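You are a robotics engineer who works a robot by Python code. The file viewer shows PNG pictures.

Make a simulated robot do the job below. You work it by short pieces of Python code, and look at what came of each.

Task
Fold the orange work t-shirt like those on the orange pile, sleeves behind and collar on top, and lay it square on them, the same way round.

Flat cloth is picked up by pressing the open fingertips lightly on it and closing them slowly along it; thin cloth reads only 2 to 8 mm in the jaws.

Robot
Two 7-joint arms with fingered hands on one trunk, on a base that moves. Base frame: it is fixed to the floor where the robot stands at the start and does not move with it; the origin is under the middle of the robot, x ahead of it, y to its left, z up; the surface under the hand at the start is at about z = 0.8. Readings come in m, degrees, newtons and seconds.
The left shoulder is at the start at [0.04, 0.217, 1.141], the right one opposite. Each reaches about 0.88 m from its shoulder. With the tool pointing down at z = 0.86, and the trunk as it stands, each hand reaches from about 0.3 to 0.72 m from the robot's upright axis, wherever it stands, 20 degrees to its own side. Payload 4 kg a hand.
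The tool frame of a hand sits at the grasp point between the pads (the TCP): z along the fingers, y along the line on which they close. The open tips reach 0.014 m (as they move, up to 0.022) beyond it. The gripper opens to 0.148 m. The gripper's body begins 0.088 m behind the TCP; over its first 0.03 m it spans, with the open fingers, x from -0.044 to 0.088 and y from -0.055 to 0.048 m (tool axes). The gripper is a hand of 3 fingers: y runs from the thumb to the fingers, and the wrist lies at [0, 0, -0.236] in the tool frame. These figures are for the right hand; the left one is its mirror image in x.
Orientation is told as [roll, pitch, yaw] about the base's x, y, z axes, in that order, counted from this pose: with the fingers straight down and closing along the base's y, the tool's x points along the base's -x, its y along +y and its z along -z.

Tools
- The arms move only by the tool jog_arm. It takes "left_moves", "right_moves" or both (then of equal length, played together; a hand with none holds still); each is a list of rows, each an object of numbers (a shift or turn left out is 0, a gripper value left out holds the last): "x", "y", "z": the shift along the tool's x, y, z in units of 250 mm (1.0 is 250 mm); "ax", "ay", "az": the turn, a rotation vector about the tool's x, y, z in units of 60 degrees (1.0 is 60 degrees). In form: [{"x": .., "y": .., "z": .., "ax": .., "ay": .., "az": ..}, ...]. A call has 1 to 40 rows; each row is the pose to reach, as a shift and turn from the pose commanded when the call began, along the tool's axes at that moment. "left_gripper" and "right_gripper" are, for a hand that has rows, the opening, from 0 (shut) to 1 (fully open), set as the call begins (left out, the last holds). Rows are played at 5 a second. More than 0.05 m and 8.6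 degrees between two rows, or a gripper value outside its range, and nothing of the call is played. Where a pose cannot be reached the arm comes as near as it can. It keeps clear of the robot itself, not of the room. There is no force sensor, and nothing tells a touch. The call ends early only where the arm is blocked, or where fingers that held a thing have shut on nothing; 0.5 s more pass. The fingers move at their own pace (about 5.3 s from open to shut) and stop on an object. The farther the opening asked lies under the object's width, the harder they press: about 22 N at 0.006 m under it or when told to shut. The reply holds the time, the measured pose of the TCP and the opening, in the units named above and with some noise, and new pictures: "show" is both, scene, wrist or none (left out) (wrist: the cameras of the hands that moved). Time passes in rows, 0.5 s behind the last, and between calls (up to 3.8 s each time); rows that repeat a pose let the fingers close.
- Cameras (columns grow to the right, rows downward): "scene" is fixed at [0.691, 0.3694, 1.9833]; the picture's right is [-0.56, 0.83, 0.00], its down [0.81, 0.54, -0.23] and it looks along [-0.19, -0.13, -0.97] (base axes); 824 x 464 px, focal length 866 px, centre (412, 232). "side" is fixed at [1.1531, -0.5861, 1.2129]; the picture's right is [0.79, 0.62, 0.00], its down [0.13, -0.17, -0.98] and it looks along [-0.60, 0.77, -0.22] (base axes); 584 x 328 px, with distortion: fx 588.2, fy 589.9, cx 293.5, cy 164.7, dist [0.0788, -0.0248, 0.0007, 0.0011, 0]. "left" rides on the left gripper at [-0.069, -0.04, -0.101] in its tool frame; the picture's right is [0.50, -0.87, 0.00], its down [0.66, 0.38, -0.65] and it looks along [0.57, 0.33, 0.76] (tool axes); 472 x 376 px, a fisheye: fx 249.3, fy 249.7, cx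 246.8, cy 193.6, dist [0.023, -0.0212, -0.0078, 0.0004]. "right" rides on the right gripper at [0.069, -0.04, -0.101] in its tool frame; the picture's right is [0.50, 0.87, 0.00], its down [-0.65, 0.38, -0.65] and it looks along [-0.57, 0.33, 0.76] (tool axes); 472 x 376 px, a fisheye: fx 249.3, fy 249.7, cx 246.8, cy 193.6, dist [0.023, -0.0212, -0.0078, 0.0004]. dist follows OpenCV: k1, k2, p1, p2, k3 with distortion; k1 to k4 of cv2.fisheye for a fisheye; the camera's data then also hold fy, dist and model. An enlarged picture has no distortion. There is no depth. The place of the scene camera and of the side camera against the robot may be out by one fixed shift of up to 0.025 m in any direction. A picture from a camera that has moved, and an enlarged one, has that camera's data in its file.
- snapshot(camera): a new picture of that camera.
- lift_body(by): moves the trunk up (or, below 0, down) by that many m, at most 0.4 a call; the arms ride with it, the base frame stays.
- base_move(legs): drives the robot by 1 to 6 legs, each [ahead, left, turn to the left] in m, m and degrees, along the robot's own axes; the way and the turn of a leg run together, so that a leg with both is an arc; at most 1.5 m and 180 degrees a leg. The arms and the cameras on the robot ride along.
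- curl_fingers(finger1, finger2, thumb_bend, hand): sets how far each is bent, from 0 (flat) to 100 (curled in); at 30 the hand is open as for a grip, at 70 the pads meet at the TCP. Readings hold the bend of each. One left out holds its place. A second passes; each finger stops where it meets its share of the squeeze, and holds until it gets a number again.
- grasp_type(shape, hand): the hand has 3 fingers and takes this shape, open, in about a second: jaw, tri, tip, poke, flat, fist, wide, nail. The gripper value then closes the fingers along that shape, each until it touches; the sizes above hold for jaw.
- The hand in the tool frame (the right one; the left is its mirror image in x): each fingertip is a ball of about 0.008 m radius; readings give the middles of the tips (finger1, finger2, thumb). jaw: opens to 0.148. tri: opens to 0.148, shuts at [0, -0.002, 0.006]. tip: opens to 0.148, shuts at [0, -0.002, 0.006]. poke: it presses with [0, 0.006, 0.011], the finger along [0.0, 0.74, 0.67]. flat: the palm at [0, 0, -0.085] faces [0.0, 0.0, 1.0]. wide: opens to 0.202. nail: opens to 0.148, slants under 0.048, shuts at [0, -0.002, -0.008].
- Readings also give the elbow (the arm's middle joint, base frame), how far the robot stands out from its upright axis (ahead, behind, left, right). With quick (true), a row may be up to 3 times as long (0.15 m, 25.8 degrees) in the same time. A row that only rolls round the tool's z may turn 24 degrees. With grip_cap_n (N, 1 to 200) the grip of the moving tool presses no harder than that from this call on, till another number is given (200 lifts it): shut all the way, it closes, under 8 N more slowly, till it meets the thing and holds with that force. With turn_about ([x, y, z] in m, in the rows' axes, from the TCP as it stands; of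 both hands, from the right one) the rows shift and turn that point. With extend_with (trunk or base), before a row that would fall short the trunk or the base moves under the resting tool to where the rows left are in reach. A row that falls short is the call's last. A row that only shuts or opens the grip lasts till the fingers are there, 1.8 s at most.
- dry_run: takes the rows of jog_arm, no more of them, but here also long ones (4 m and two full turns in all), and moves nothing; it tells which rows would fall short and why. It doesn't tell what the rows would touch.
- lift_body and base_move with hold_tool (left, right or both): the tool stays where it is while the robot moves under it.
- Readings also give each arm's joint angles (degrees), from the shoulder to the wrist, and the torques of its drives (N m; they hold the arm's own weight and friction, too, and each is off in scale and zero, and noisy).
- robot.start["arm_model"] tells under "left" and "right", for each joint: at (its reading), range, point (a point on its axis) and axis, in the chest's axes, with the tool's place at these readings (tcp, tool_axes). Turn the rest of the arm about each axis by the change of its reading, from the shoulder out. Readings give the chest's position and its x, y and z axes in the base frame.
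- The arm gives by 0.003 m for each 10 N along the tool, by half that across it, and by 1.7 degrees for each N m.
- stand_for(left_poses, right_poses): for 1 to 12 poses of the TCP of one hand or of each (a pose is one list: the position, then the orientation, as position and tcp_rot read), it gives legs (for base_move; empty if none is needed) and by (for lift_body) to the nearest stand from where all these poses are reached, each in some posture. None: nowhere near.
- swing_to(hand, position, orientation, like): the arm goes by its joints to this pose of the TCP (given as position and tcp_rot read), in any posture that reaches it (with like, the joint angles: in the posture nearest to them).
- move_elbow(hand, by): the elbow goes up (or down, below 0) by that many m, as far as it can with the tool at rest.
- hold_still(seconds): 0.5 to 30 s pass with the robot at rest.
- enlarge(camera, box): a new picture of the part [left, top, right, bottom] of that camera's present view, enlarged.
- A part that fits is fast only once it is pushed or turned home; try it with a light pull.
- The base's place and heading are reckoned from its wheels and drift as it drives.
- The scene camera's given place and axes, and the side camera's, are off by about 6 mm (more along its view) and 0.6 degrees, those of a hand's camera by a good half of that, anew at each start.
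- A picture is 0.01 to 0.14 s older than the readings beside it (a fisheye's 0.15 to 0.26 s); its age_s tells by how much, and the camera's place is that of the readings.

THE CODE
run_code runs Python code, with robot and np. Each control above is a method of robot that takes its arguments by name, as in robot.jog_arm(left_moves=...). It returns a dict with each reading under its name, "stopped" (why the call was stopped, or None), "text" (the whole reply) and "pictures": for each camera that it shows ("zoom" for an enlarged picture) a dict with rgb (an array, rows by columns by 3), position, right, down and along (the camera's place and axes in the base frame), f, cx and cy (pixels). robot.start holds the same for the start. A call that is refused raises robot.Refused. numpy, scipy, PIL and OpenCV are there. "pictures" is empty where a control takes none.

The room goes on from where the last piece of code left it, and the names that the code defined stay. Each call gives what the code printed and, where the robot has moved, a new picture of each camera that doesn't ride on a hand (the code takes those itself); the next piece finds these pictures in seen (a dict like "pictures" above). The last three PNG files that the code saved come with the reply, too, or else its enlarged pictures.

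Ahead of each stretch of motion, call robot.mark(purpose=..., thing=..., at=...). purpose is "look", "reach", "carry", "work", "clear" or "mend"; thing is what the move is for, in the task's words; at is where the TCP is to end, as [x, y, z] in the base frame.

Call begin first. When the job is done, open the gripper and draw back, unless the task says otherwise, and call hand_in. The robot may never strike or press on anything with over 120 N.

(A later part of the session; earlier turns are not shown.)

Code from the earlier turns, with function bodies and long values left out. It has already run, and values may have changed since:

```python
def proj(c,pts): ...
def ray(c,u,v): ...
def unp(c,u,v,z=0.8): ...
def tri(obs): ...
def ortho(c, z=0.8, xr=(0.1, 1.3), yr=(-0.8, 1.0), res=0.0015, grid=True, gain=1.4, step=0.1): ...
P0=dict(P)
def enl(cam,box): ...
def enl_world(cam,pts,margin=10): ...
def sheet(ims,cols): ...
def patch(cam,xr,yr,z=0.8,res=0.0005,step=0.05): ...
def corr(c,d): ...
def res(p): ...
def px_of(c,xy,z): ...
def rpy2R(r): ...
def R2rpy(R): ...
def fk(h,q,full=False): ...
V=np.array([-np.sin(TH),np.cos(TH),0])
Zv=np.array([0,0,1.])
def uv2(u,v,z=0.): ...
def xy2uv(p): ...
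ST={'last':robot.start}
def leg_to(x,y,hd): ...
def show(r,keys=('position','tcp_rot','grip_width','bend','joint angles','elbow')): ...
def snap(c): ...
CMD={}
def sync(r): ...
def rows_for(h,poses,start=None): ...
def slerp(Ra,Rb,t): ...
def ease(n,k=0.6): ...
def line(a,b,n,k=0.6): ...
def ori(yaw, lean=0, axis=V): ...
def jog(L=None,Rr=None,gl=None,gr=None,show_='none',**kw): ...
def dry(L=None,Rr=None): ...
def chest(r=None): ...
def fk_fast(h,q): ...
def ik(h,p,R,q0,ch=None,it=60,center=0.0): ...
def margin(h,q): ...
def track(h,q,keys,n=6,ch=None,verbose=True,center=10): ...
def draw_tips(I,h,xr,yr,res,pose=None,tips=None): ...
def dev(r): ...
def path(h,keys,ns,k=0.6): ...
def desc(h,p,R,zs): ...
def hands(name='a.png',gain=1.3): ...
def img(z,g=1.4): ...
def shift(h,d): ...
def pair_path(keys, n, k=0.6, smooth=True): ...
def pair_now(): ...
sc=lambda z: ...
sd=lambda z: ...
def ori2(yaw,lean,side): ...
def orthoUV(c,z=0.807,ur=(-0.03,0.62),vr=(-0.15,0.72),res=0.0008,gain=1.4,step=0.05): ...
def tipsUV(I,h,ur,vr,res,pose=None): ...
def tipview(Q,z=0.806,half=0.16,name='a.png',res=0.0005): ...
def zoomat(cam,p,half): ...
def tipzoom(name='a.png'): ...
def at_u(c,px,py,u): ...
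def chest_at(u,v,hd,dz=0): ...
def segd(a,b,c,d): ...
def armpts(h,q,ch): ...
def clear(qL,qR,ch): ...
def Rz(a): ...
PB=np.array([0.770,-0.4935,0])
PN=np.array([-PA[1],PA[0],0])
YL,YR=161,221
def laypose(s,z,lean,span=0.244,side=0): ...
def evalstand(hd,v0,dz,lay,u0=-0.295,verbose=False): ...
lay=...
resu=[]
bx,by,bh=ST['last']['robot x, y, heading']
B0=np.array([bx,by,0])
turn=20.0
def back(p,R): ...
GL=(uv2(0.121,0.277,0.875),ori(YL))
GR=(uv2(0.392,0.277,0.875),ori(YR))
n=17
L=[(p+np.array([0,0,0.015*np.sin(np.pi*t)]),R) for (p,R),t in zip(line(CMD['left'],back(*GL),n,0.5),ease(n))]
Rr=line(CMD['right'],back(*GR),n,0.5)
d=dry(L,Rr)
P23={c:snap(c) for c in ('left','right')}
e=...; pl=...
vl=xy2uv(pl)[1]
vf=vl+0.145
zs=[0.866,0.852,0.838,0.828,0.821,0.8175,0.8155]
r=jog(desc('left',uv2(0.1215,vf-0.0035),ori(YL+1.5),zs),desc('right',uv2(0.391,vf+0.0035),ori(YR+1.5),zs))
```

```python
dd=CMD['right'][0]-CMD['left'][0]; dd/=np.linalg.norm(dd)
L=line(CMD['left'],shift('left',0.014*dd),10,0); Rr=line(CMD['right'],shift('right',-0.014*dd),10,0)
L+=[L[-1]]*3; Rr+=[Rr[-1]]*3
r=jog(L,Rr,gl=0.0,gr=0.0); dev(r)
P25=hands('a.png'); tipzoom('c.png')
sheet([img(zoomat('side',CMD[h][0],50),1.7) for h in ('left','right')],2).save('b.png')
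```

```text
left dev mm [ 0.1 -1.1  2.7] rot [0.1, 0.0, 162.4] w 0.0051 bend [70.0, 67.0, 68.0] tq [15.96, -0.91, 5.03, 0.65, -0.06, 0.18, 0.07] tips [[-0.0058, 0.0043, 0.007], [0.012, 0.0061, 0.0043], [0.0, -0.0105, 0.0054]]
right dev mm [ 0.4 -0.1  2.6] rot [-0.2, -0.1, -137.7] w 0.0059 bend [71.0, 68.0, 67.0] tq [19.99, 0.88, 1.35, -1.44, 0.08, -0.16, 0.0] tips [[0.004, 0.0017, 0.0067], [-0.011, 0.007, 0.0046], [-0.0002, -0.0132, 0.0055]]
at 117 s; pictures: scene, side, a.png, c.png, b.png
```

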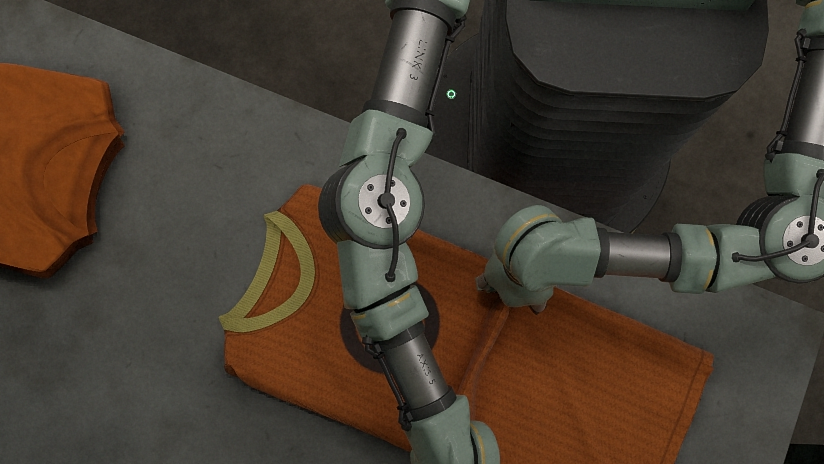

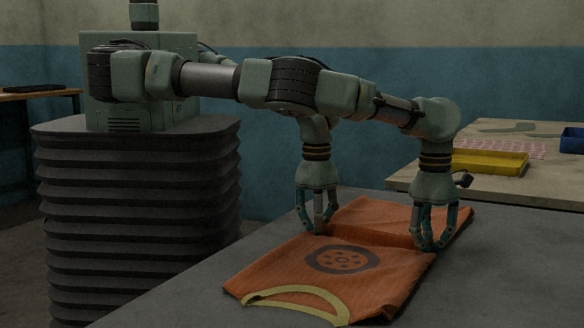

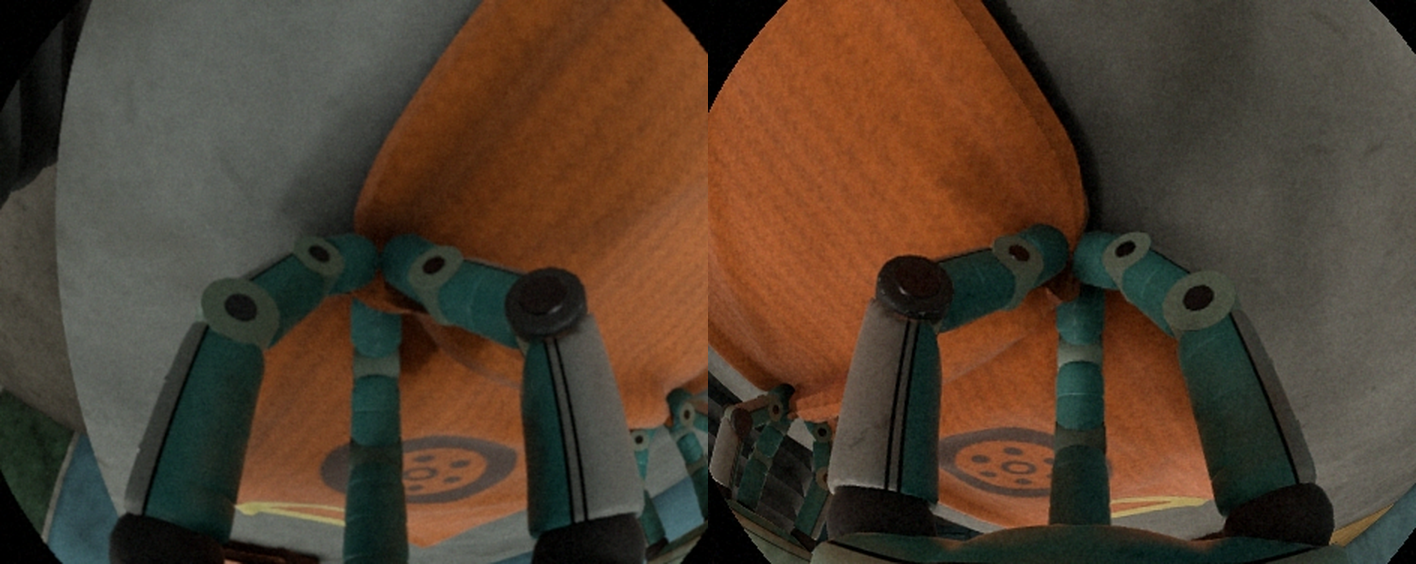

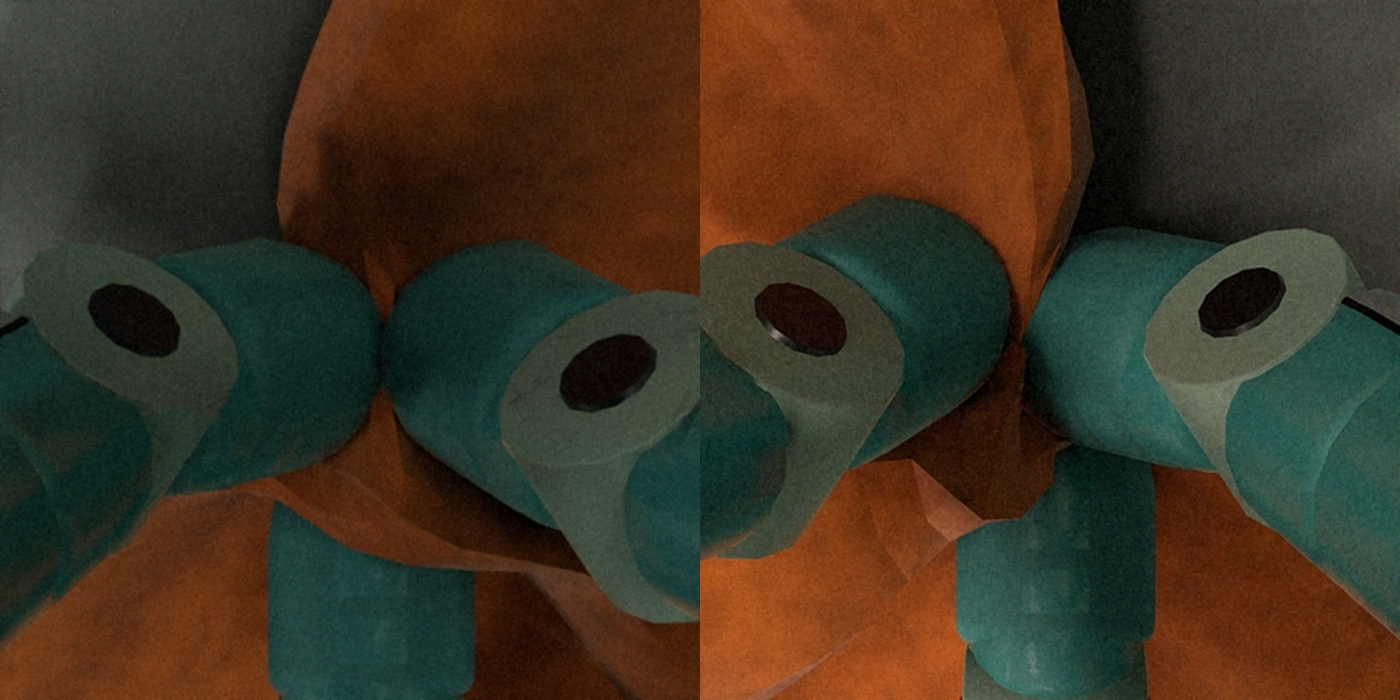

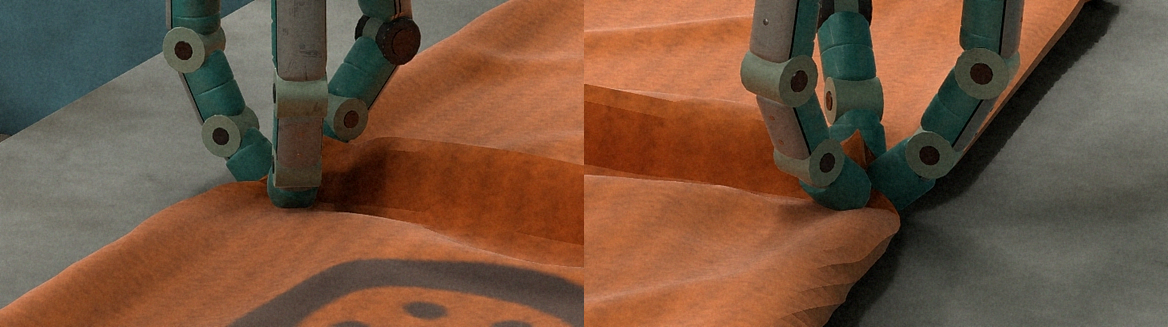

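```python
robot.mark(purpose='carry',thing='orange work t-shirt, folded in half, to the orange pile',at=[float(x) for x in (PB+PN*0.12+0.885*Zv)])
r=robot.lift_body(by=0.10); ST['last']=r; show(r); sync(r)
P26=hands('a.png')
Za=enl('side',[220,160,500,328]); img(Za,1.8).resize((1168,656)).save('b.png')
```

```text
stopped None clock 118.7 base [0.0144, 0.2623, 31.7] chest [0.0158, 0.2664, 1.2412]
left position=[0.4327, 0.3835, 0.9152] tcp_rot=[0.0, -0.2, 162.4] grip_width=0.0055 bend=[70.0, 68.0, 68.0] joint angles=[74.6, -4.7, -87.3, 86.3, -143.1, 113.8, 93.3] elbow=[0.26, 0.604, 1.146]
right position=[0.668, 0.4354, 0.9146] tcp_rot=[-0.2, -0.2, -137.7] grip_width=0.0059 bend=[71.0, 68.0, 67.0] joint angles=[89.3, 18.3, -111.7, 49.0, -101.0, 87.0, -97.1] elbow=[0.509, 0.215, 1.225]
at 120 s; pictures: scene, side, a.png, b.png
```

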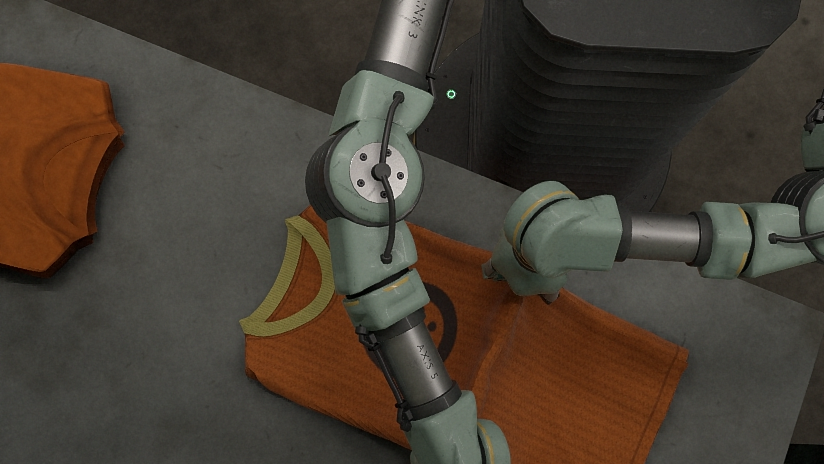

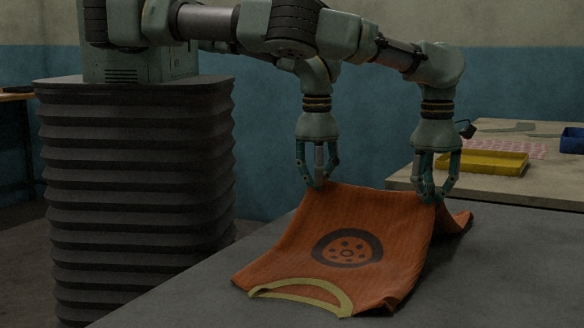

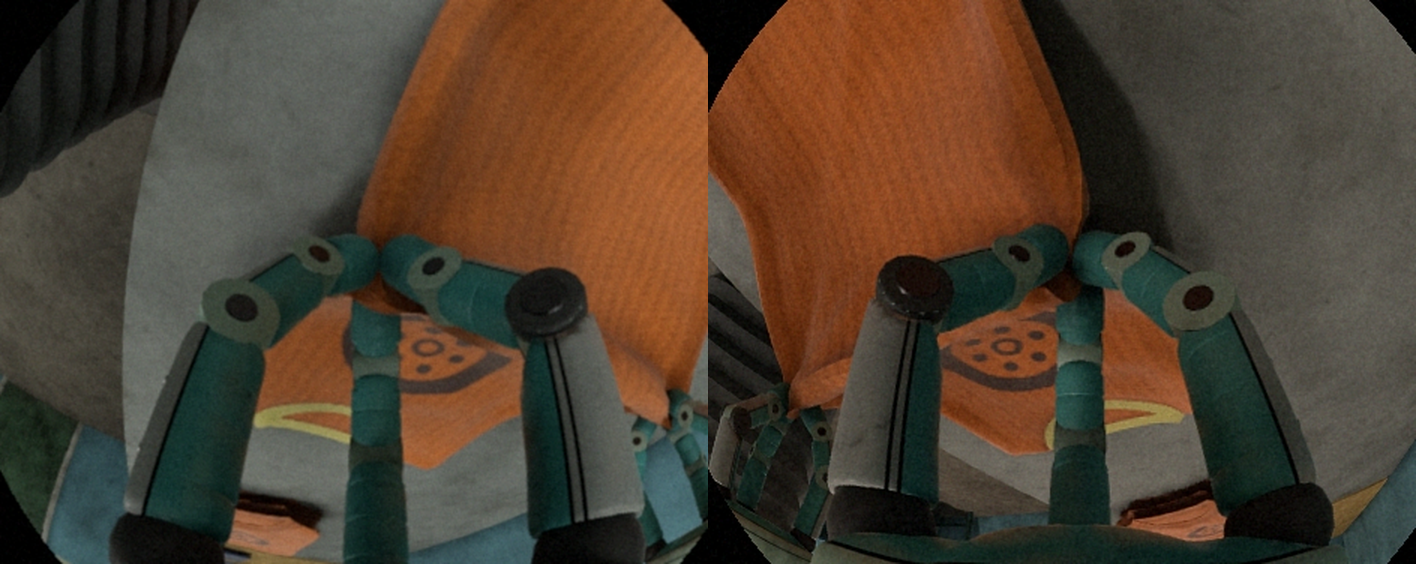

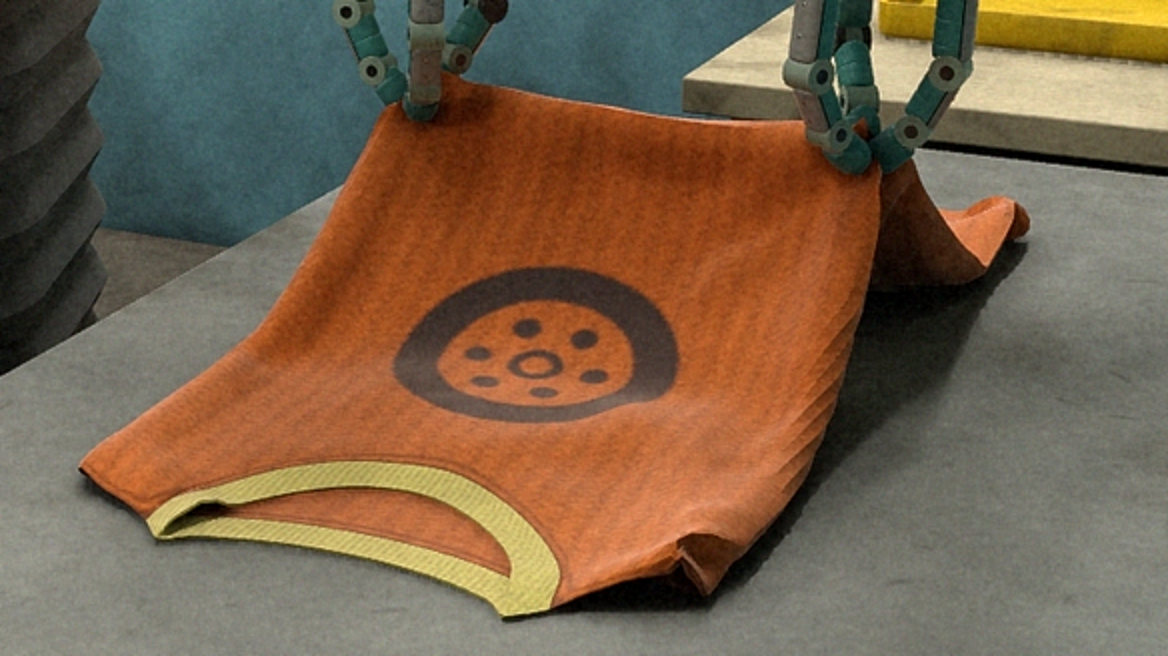

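```python
k0=pair_now(); sp=k0[2]; uc,vc=xy2uv(k0[0]); print(uc,vc,sp,k0[1])
RL,RR=ori(YL+1.5),ori(YR+1.5); a0=k0[1]
keys=[k0,(uv2(uc-0.005,vc-0.04,1.08),a0,sp+0.002,RL,RR),(uv2(uc-0.025,vc-0.06,1.235),a0,sp+0.003,RL,RR)]
L,Rr=pair_path(keys,20,k=0.7)
d=dry(L,Rr);print(d['text'][:300]); assert 'would fall short' not in d['text']
r=jog(L,Rr); dev(r); print(r['left_joint angles'],r['right_joint angles'])
P27=hands('a.png')
Za=enl('side',[220,10,520,290]); img(Za,1.9).resize((1168,656)).save('b.png')
layA=[(-0.37,1.25,8,12,0,0),(-0.33,1.21,8,12,0,0),(-0.24,1.15,8,10,0,0),(-0.15,1.06,8,8,4,0)]
layB=[(-0.15,1.06,8,8,4,0),(-0.07,0.965,10,10,6,2),(0.015,0.885,12,12,8,4)]
for nm,ly,vs in (('A',layA,(-0.2,-0.25,-0.3,-0.35)),('B',layB,(-0.48,-0.52,-0.56,-0.60))):
    resu=[(evalstand(hd,v0,0.10,ly),hd,v0) for hd in (-9,-14,-19,-24) for v0 in vs]
    resu.sort(reverse=True); print(nm,[(round(float(a),3),b,c) for a,b,c in resu[:7]])
```

```text
0.2563652635673481 0.29691551965716456 0.2409558050763667 -167.56146240670293
every row is in reach
left fingertips at the last pose, as now bent (base frame): [[0.41, 0.317, 1.228], [0.427, 0.31, 1.23], [0.42, 0.329, 1.23]]
right fingertips at the last pose, as now bent (base frame): [[0.66, 0.373, 1.229], [0.651, 0.36, 1.231], [0.646, 0.381, 1.231]]
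left dev mm [-0.4 -0.2  0.8] rot [0.1, -0.2, 162.4] w 0.0055 bend [70.0, 68.0, 68.0] tq [16.11, 3.84, 6.55, -0.95, -0.05, 0.01, 0.13] tips [[-0.0058, 0.0043, 0.007], [0.012, 0.0061, 0.0043], [0.0004, -0.0092, 0.005]]
right dev mm [-0.7 -0.4  1.3] rot [0.3, 0.3, -137.2] w 0.0059 bend [71.0, 68.0, 67.0] tq [21.74, -3.79, 1.87, -4.32, 0.13, 0.02, -0.07] tips [[0.004, 0.0017, 0.0067], [-0.0121, 0.0064, 0.0053], [-0.0006, -0.0129, 0.0049]]
[112.6, -14.5, -72.4, 72.6, -122.9, 136.1, 82.7] [123.5, 22.8, -119.6, 52.4, -98.3, 120.1, -118.2]
A [(0.008, -24, -0.3), (0.001, -14, -0.35), (0.0, -19, -0.35), (-0.012, -19, -0.3), (-0.046, -9, -0.35), (-0.048, -24, -0.25), (-0.067, -14, -0.3)]
B [(-0.025, -19, -0.52), (-0.025, -14, -0.56), (-0.029, -24, -0.48), (-0.032, -9, -0.6), (-0.077, -9, -0.56), (-0.077, -14, -0.52), (-0.078, -24, -0.52)]
at 129 s; pictures: scene, side, a.png, b.png
```

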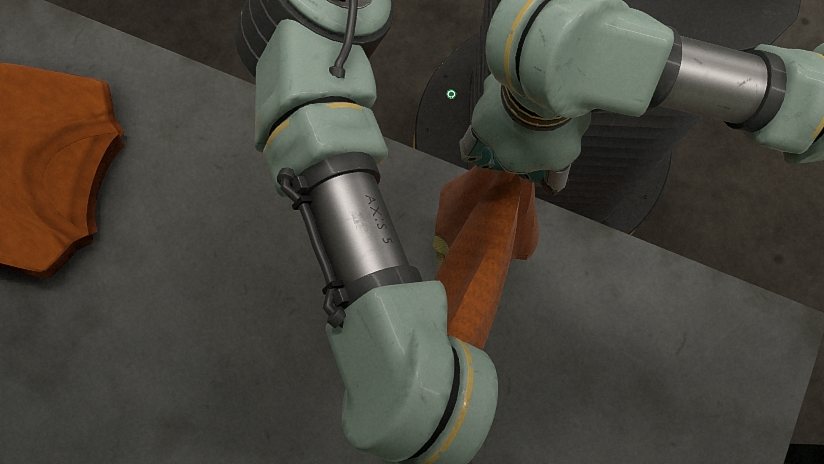

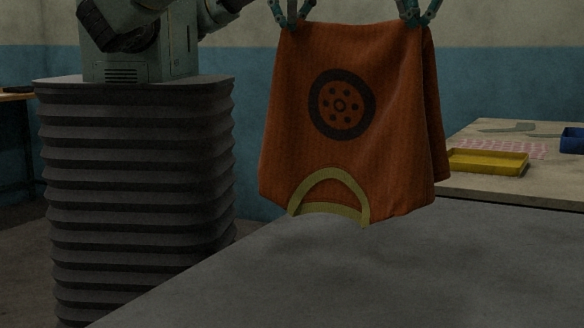

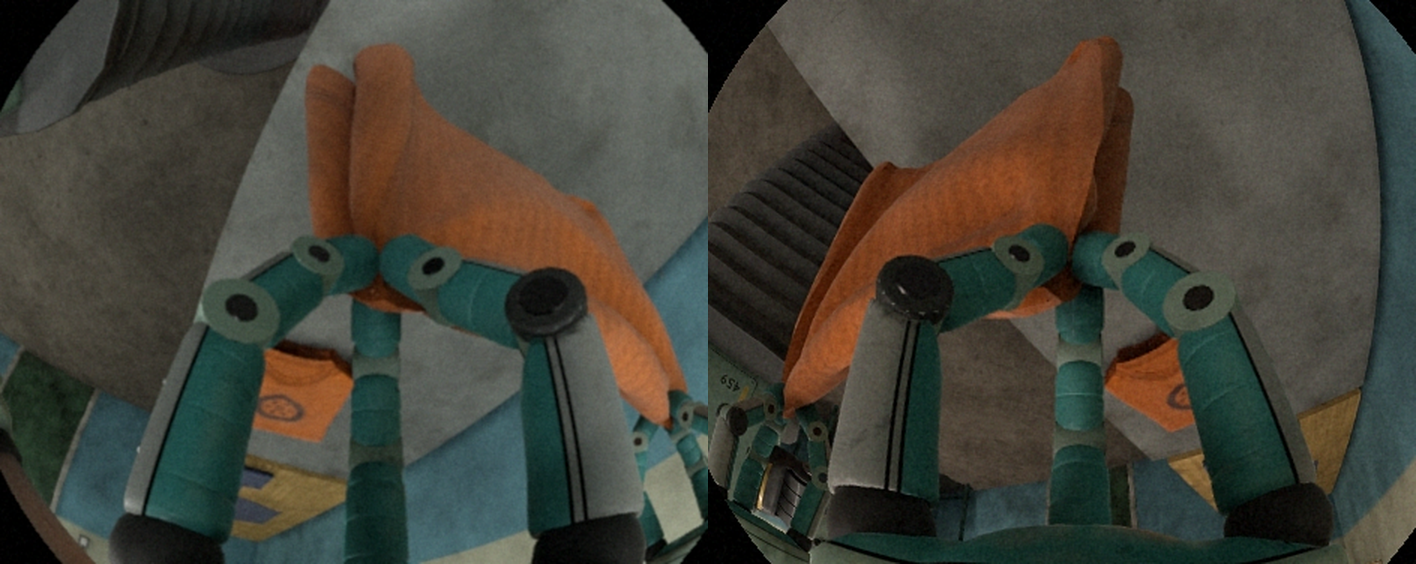

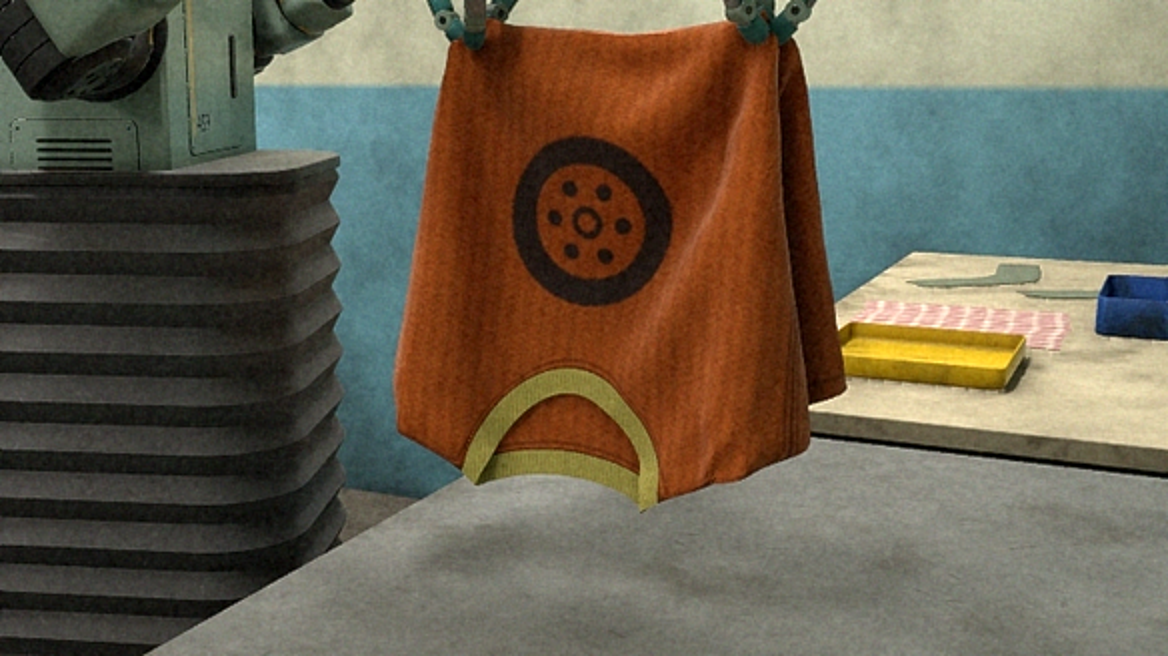

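```python
c=sd(Za); k=1168/Za['rgb'].shape[1]
def at_v(c,px,py,v):
    d=ray(c,px,py); t=(v-c['position']@V)/(d@V); p=c['position']+t*d; return np.r_[xy2uv(p),p[2]].round(3)
for nm,px,py in [('Lpinch',478,35),('Rpinch',772,25),('near sh',398,430),('near max',394,380),('far sh',808,450),('hem far',846,388),('tip n',475,484),('tip f',643,512),('logo',587,221)]:
    print(nm,[at_v(c,px/k,py/k,v) for v in (0.18,0.22,0.26)])
for h in ('left','right'): print(h,xy2uv(CMD[h][0]))
sheet([orthoUV(P27[h],z=0.90,ur=(0.0,0.48),vr=(0.08,0.42),res=0.0006) for h in ('left','right')]+[orthoUV(sc(snap('scene')),z=0.90,ur=(0.0,0.48),vr=(0.08,0.42),res=0.0006)],3).save('a.png')
sheet([img(enl('left',[180,10,340,170]),1.7).resize((700,700)),img(enl('right',[170,5,330,165]),1.7).resize((700,700))],2).save('b.png')
img(enl('side',[380,20,480,240]),2.4).resize((1168,656)).save('c.png')
```

```text
Lpinch [array([0.139, 0.18 , 1.232]), array([0.119, 0.22 , 1.233]), array([0.098, 0.26 , 1.234])]
Rpinch [array([0.368, 0.18 , 1.236]), array([0.357, 0.22 , 1.237]), array([0.345, 0.26 , 1.238])]
near sh [array([0.061, 0.18 , 0.91 ]), array([0.037, 0.22 , 0.897]), array([0.013, 0.26 , 0.885])]
near max [array([0.058, 0.18 , 0.953]), array([0.034, 0.22 , 0.942]), array([0.01 , 0.26 , 0.931])]
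far sh [array([0.407, 0.18 , 0.937]), array([0.397, 0.22 , 0.925]), array([0.387, 0.26 , 0.914])]
hem far [array([0.431, 0.18 , 0.986]), array([0.423, 0.22 , 0.976]), array([0.414, 0.26 , 0.967])]
tip n [array([0.134, 0.18 , 0.873]), array([0.113, 0.22 , 0.859]), array([0.092, 0.26 , 0.844])]
tip f [array([0.281, 0.18 , 0.871]), array([0.266, 0.22 , 0.857]), array([0.251, 0.26 , 0.842])]
logo [array([0.231, 0.18 , 1.094]), array([0.214, 0.22 , 1.089]), array([0.197, 0.26 , 1.084])]
left [0.1094258  0.23385332]
right [0.35330472 0.23997772]
at 129 s; pictures: a.png, b.png, c.png
```

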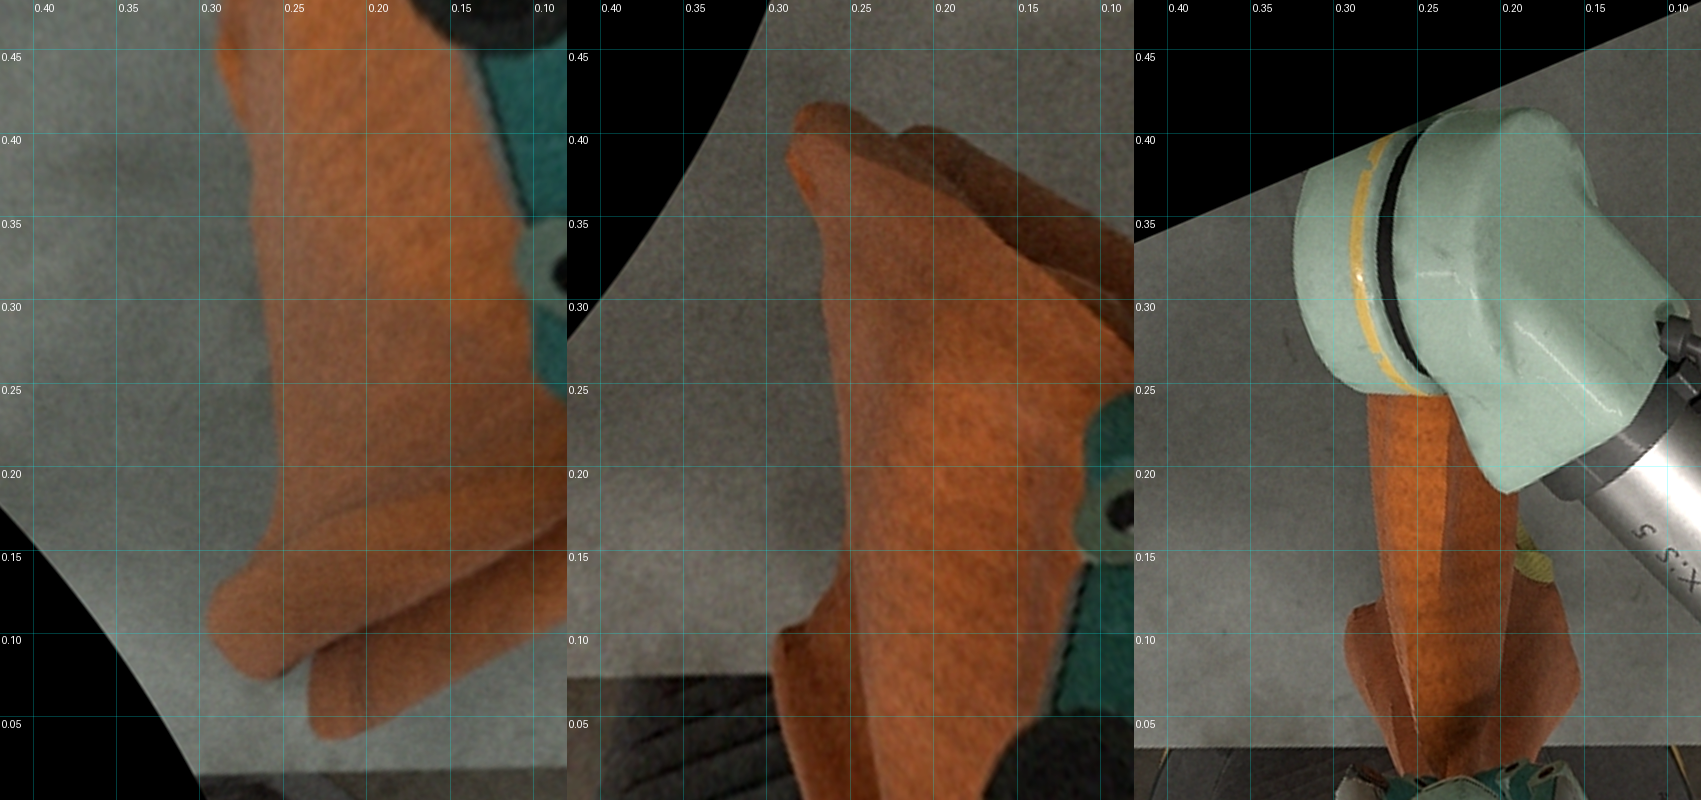

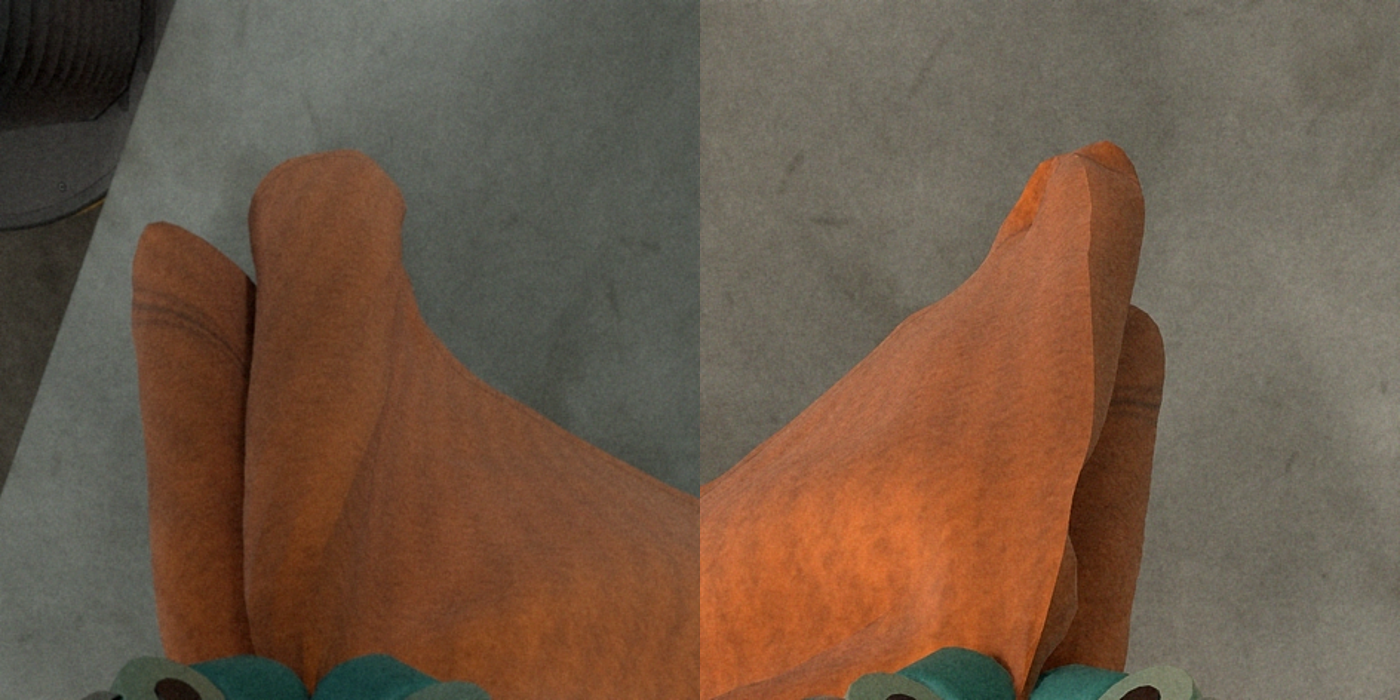

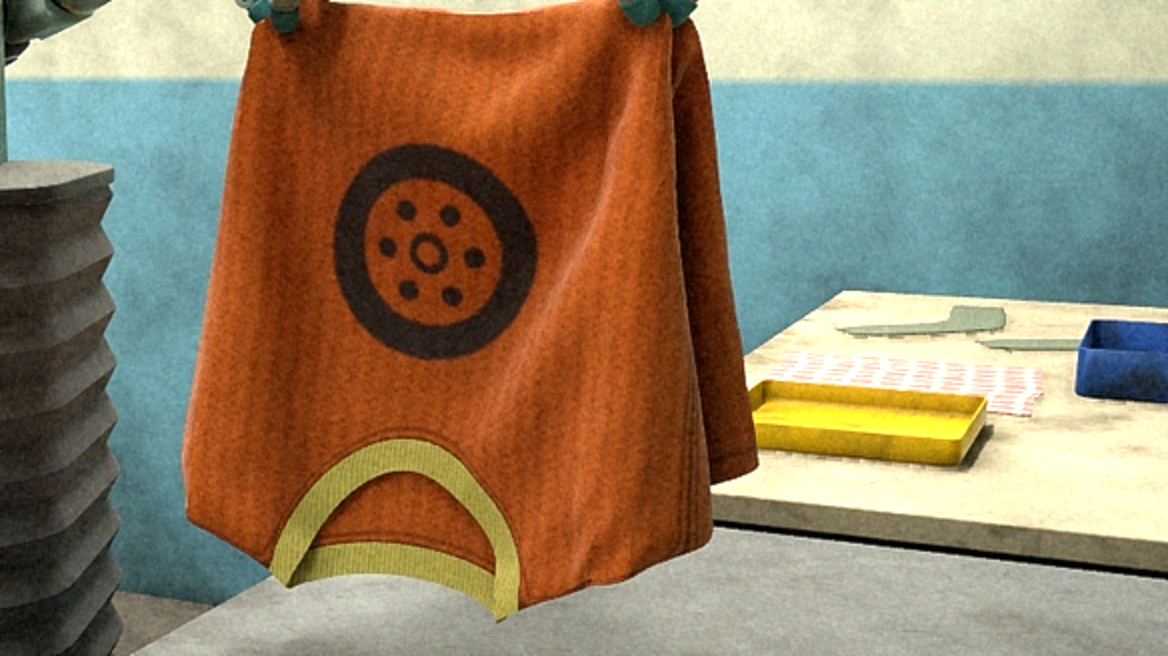

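```python
robot.mark(purpose='mend',thing='orange work t-shirt, side folds rolled out; set it down to refold',at=[float(x) for x in uv2(0.35,0.10,0.845)])
r=robot.base_move(legs=[[0,0,-20.5]]); ST['last']=r; show(r); sync(r)
k0=pair_now(); sp=k0[2]; a0=k0[1]%360; k0=(k0[0],a0)+k0[2:]; print(xy2uv(k0[0]),a0,sp)
def oris(a,lean=0): return ori(YL+1.5+(a-192.44),lean),ori(YR+1.5+(a-192.44),lean)
keys=[k0,(uv2(0.14,0.15,1.225),135,sp,*oris(135)),(uv2(0.085,0.22,1.20),101,sp,*oris(101))]
L,Rr=pair_path(keys,20,k=0.8)
k1=keys[-1]
keys2=[k1,(uv2(0.11,0.22,1.15),101,sp,*oris(101)),(uv2(0.17,0.22,1.095),101,sp,*oris(101)),(uv2(0.25,0.22,1.0),101,sp,*oris(101,5)),(uv2(0.315,0.22,0.91),101,sp,*oris(101,10)),(uv2(0.35,0.22,0.85),101,sp,*oris(101,14))]
L2,R2=pair_path(keys2,20,k=0.6)
d=dry(L+L2,Rr+R2);print(d['text'][:400]); assert 'would fall short' not in d['text']
r=jog(L,Rr); dev(r)
P28=hands('a.png')
Za=enl('side',[120,20,420,300]); img(Za,1.9).resize((1168,656)).save('b.png')
```

```text
stopped None clock 130.4 base [0.0119, 0.2658, 11.1] chest [0.0159, 0.2658, 1.2418]
left position=[0.4103, 0.1721, 1.2352] tcp_rot=[0.2, 0.1, 141.4] grip_width=0.0055 bend=[70.0, 68.0, 68.0] joint angles=[112.3, -14.2, -72.2, 73.3, -123.1, 135.9, 83.2] elbow=[0.345, 0.43, 1.381]
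right position=[0.6512, 0.1355, 1.2361] tcp_rot=[0.3, 0.2, -158.1] grip_width=0.0059 bend=[71.0, 68.0, 67.0] joint angles=[123.5, 22.7, -119.6, 52.5, -98.3, 120.1, -118.2] elbow=[0.407, 0.001, 1.42]
[0.18834505 0.04970239] 171.36110294866802 0.24366446191433005
every row is in reach
left fingertips at the last pose, as now bent (base frame): [[0.633, 0.478, 0.843], [0.625, 0.462, 0.843], [0.644, 0.468, 0.848]]
right fingertips at the last pose, as now bent (base frame): [[0.683, 0.228, 0.843], [0.67, 0.236, 0.842], [0.691, 0.24, 0.848]]
left dev mm [-1.1 -0.4  0. ] rot [-0.1, 0.1, 71.1] w 0.0055 bend [70.0, 68.0, 68.0] tq [16.2, -0.68, 7.01, -2.38, 0.01, 0.04, 0.15] tips [[-0.0058, 0.0043, 0.007], [0.0121, 0.0038, 0.0047], [0.0004, -0.0092, 0.005]]
right dev mm [-0.5 -0.1 -0.2] rot [-0.1, 0.0, 130.9] w 0.0059 bend [71.0, 68.0, 67.0] tq [15.45, -2.87, 3.41, -3.68, 0.04, -0.1, -0.02] tips [[0.0026, 0.0021, 0.0061], [-0.0106, 0.006, 0.0047], [-0.0003, -0.0122, 0.0047]]
at 136 s; pictures: scene, side, a.png, b.png
```

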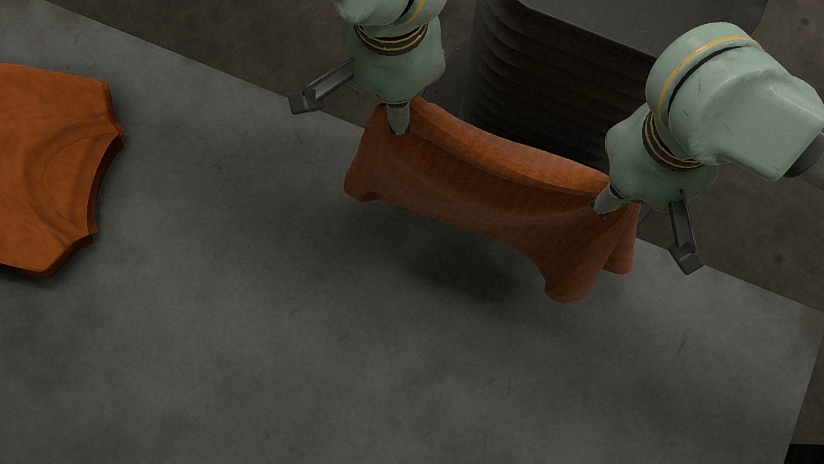

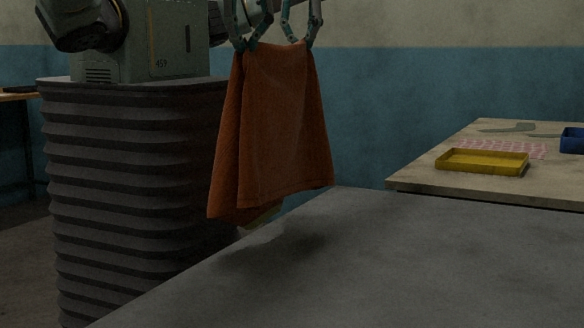

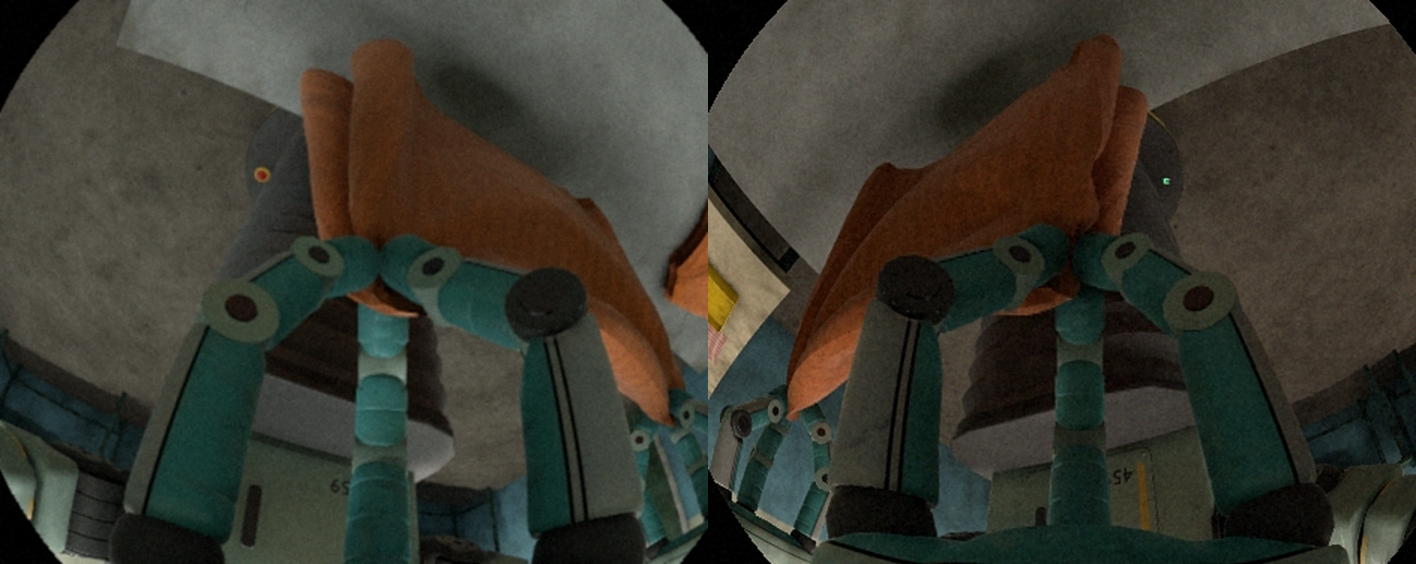

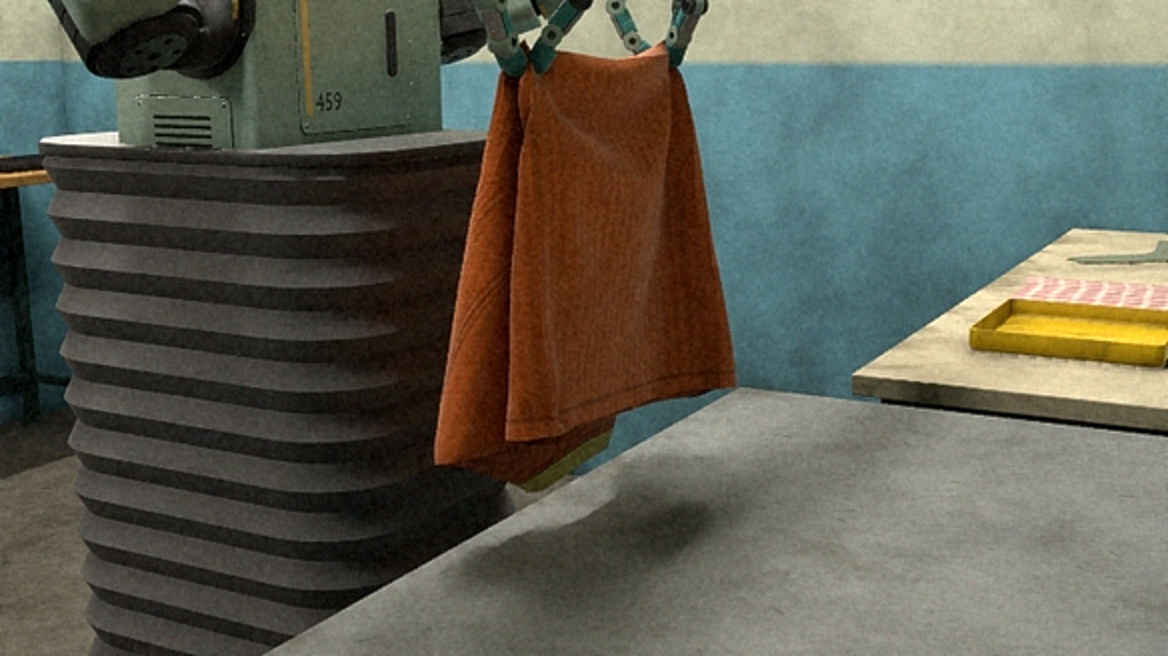

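```python
c=sd(Za); k=1168/Za['rgb'].shape[1]; S0=sc(P0['scene'])
for nm,a,b in [('hem right',(506,441),(357,200)),('hem left',(735,387),(562,302)),]:
    p,e=tri([(c,a[0]/k,a[1]/k),(S0,*b)]); print(nm,xy2uv(p).round(3),p[2].round(3),np.round(e,4))
for u in (0.02,0.04,0.06): print('sh right',at_u(c,435/k,464/k,u),'tip',at_u(c,522/k,491/k,u))
img(enl('scene',[320,80,680,320]),2.0).resize((1236,696)).save('a.png')
sheet([orthoUV(P28[h],z=0.89,ur=(-0.05,0.25),vr=(-0.02,0.46),res=0.0007) for h in ('left','right')],2).save('b.png')
```

```text
hem right [0.115 0.05 ] 0.917 [0.0186 0.0186]
hem left [0.148 0.351] 0.898 [0.0004 0.0004]
sh right [0.02  0.06  0.888] tip [0.02  0.185 0.828]
sh right [0.04  0.033 0.899] tip [0.04  0.154 0.841]
sh right [0.06  0.006 0.909] tip [0.06  0.123 0.853]
at 136 s; pictures: a.png, b.png
```

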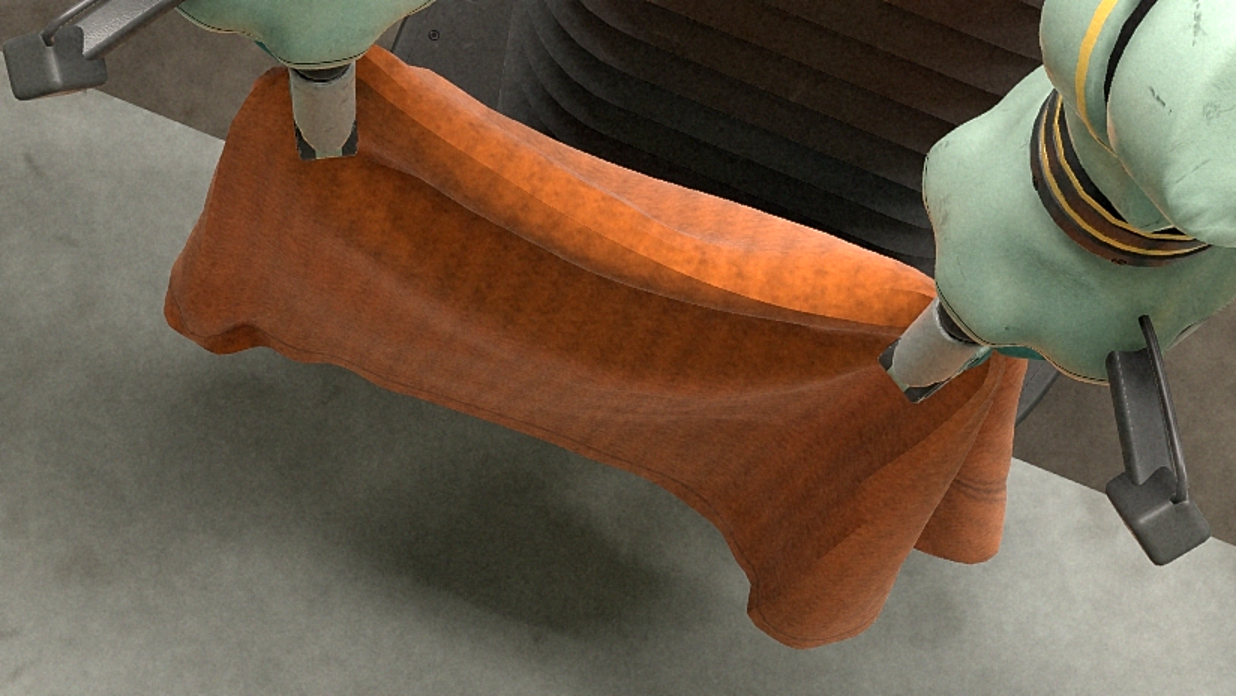

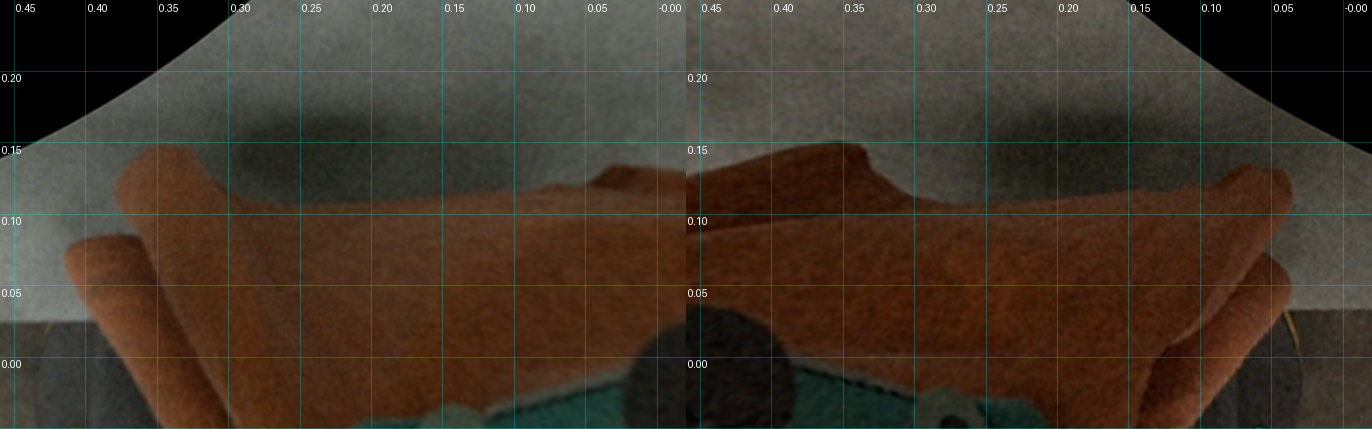

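```python
keys2[0]=pair_now()
L2,R2=pair_path(keys2,22,k=0.6)
r=jog(L2,R2); dev(r)
P29=hands('a.png')
Za=enl('side',[190,160,490,328]); img(Za,1.7).resize((1168,656)).save('b.png')
orthoUV(sc(snap('scene')),z=0.815,gain=1.6,ur=(-0.03,0.45),vr=(-0.05,0.5),res=0.0006).save('c.png')
```

```text
left dev mm [-0.5 -0.7  0.3] rot [-12.3, -6.9, 72.1] w 0.0055 bend [70.0, 68.0, 68.0] tq [20.81, -0.31, 6.16, 0.6, -0.2, -0.13, 0.04] tips [[-0.0058, 0.0043, 0.007], [0.0121, 0.0038, 0.0047], [0.0004, -0.0092, 0.005]]
right dev mm [ 0.2 -0.   0.1] rot [-12.5, 7.0, 130.3] w 0.0059 bend [71.0, 68.0, 67.0] tq [21.99, 0.36, 3.23, -1.49, -0.17, -0.35, -0.02] tips [[0.0026, 0.0021, 0.0061], [-0.0106, 0.006, 0.0047], [-0.0003, -0.0122, 0.0047]]
at 142 s; pictures: scene, side, a.png, b.png, c.png
```

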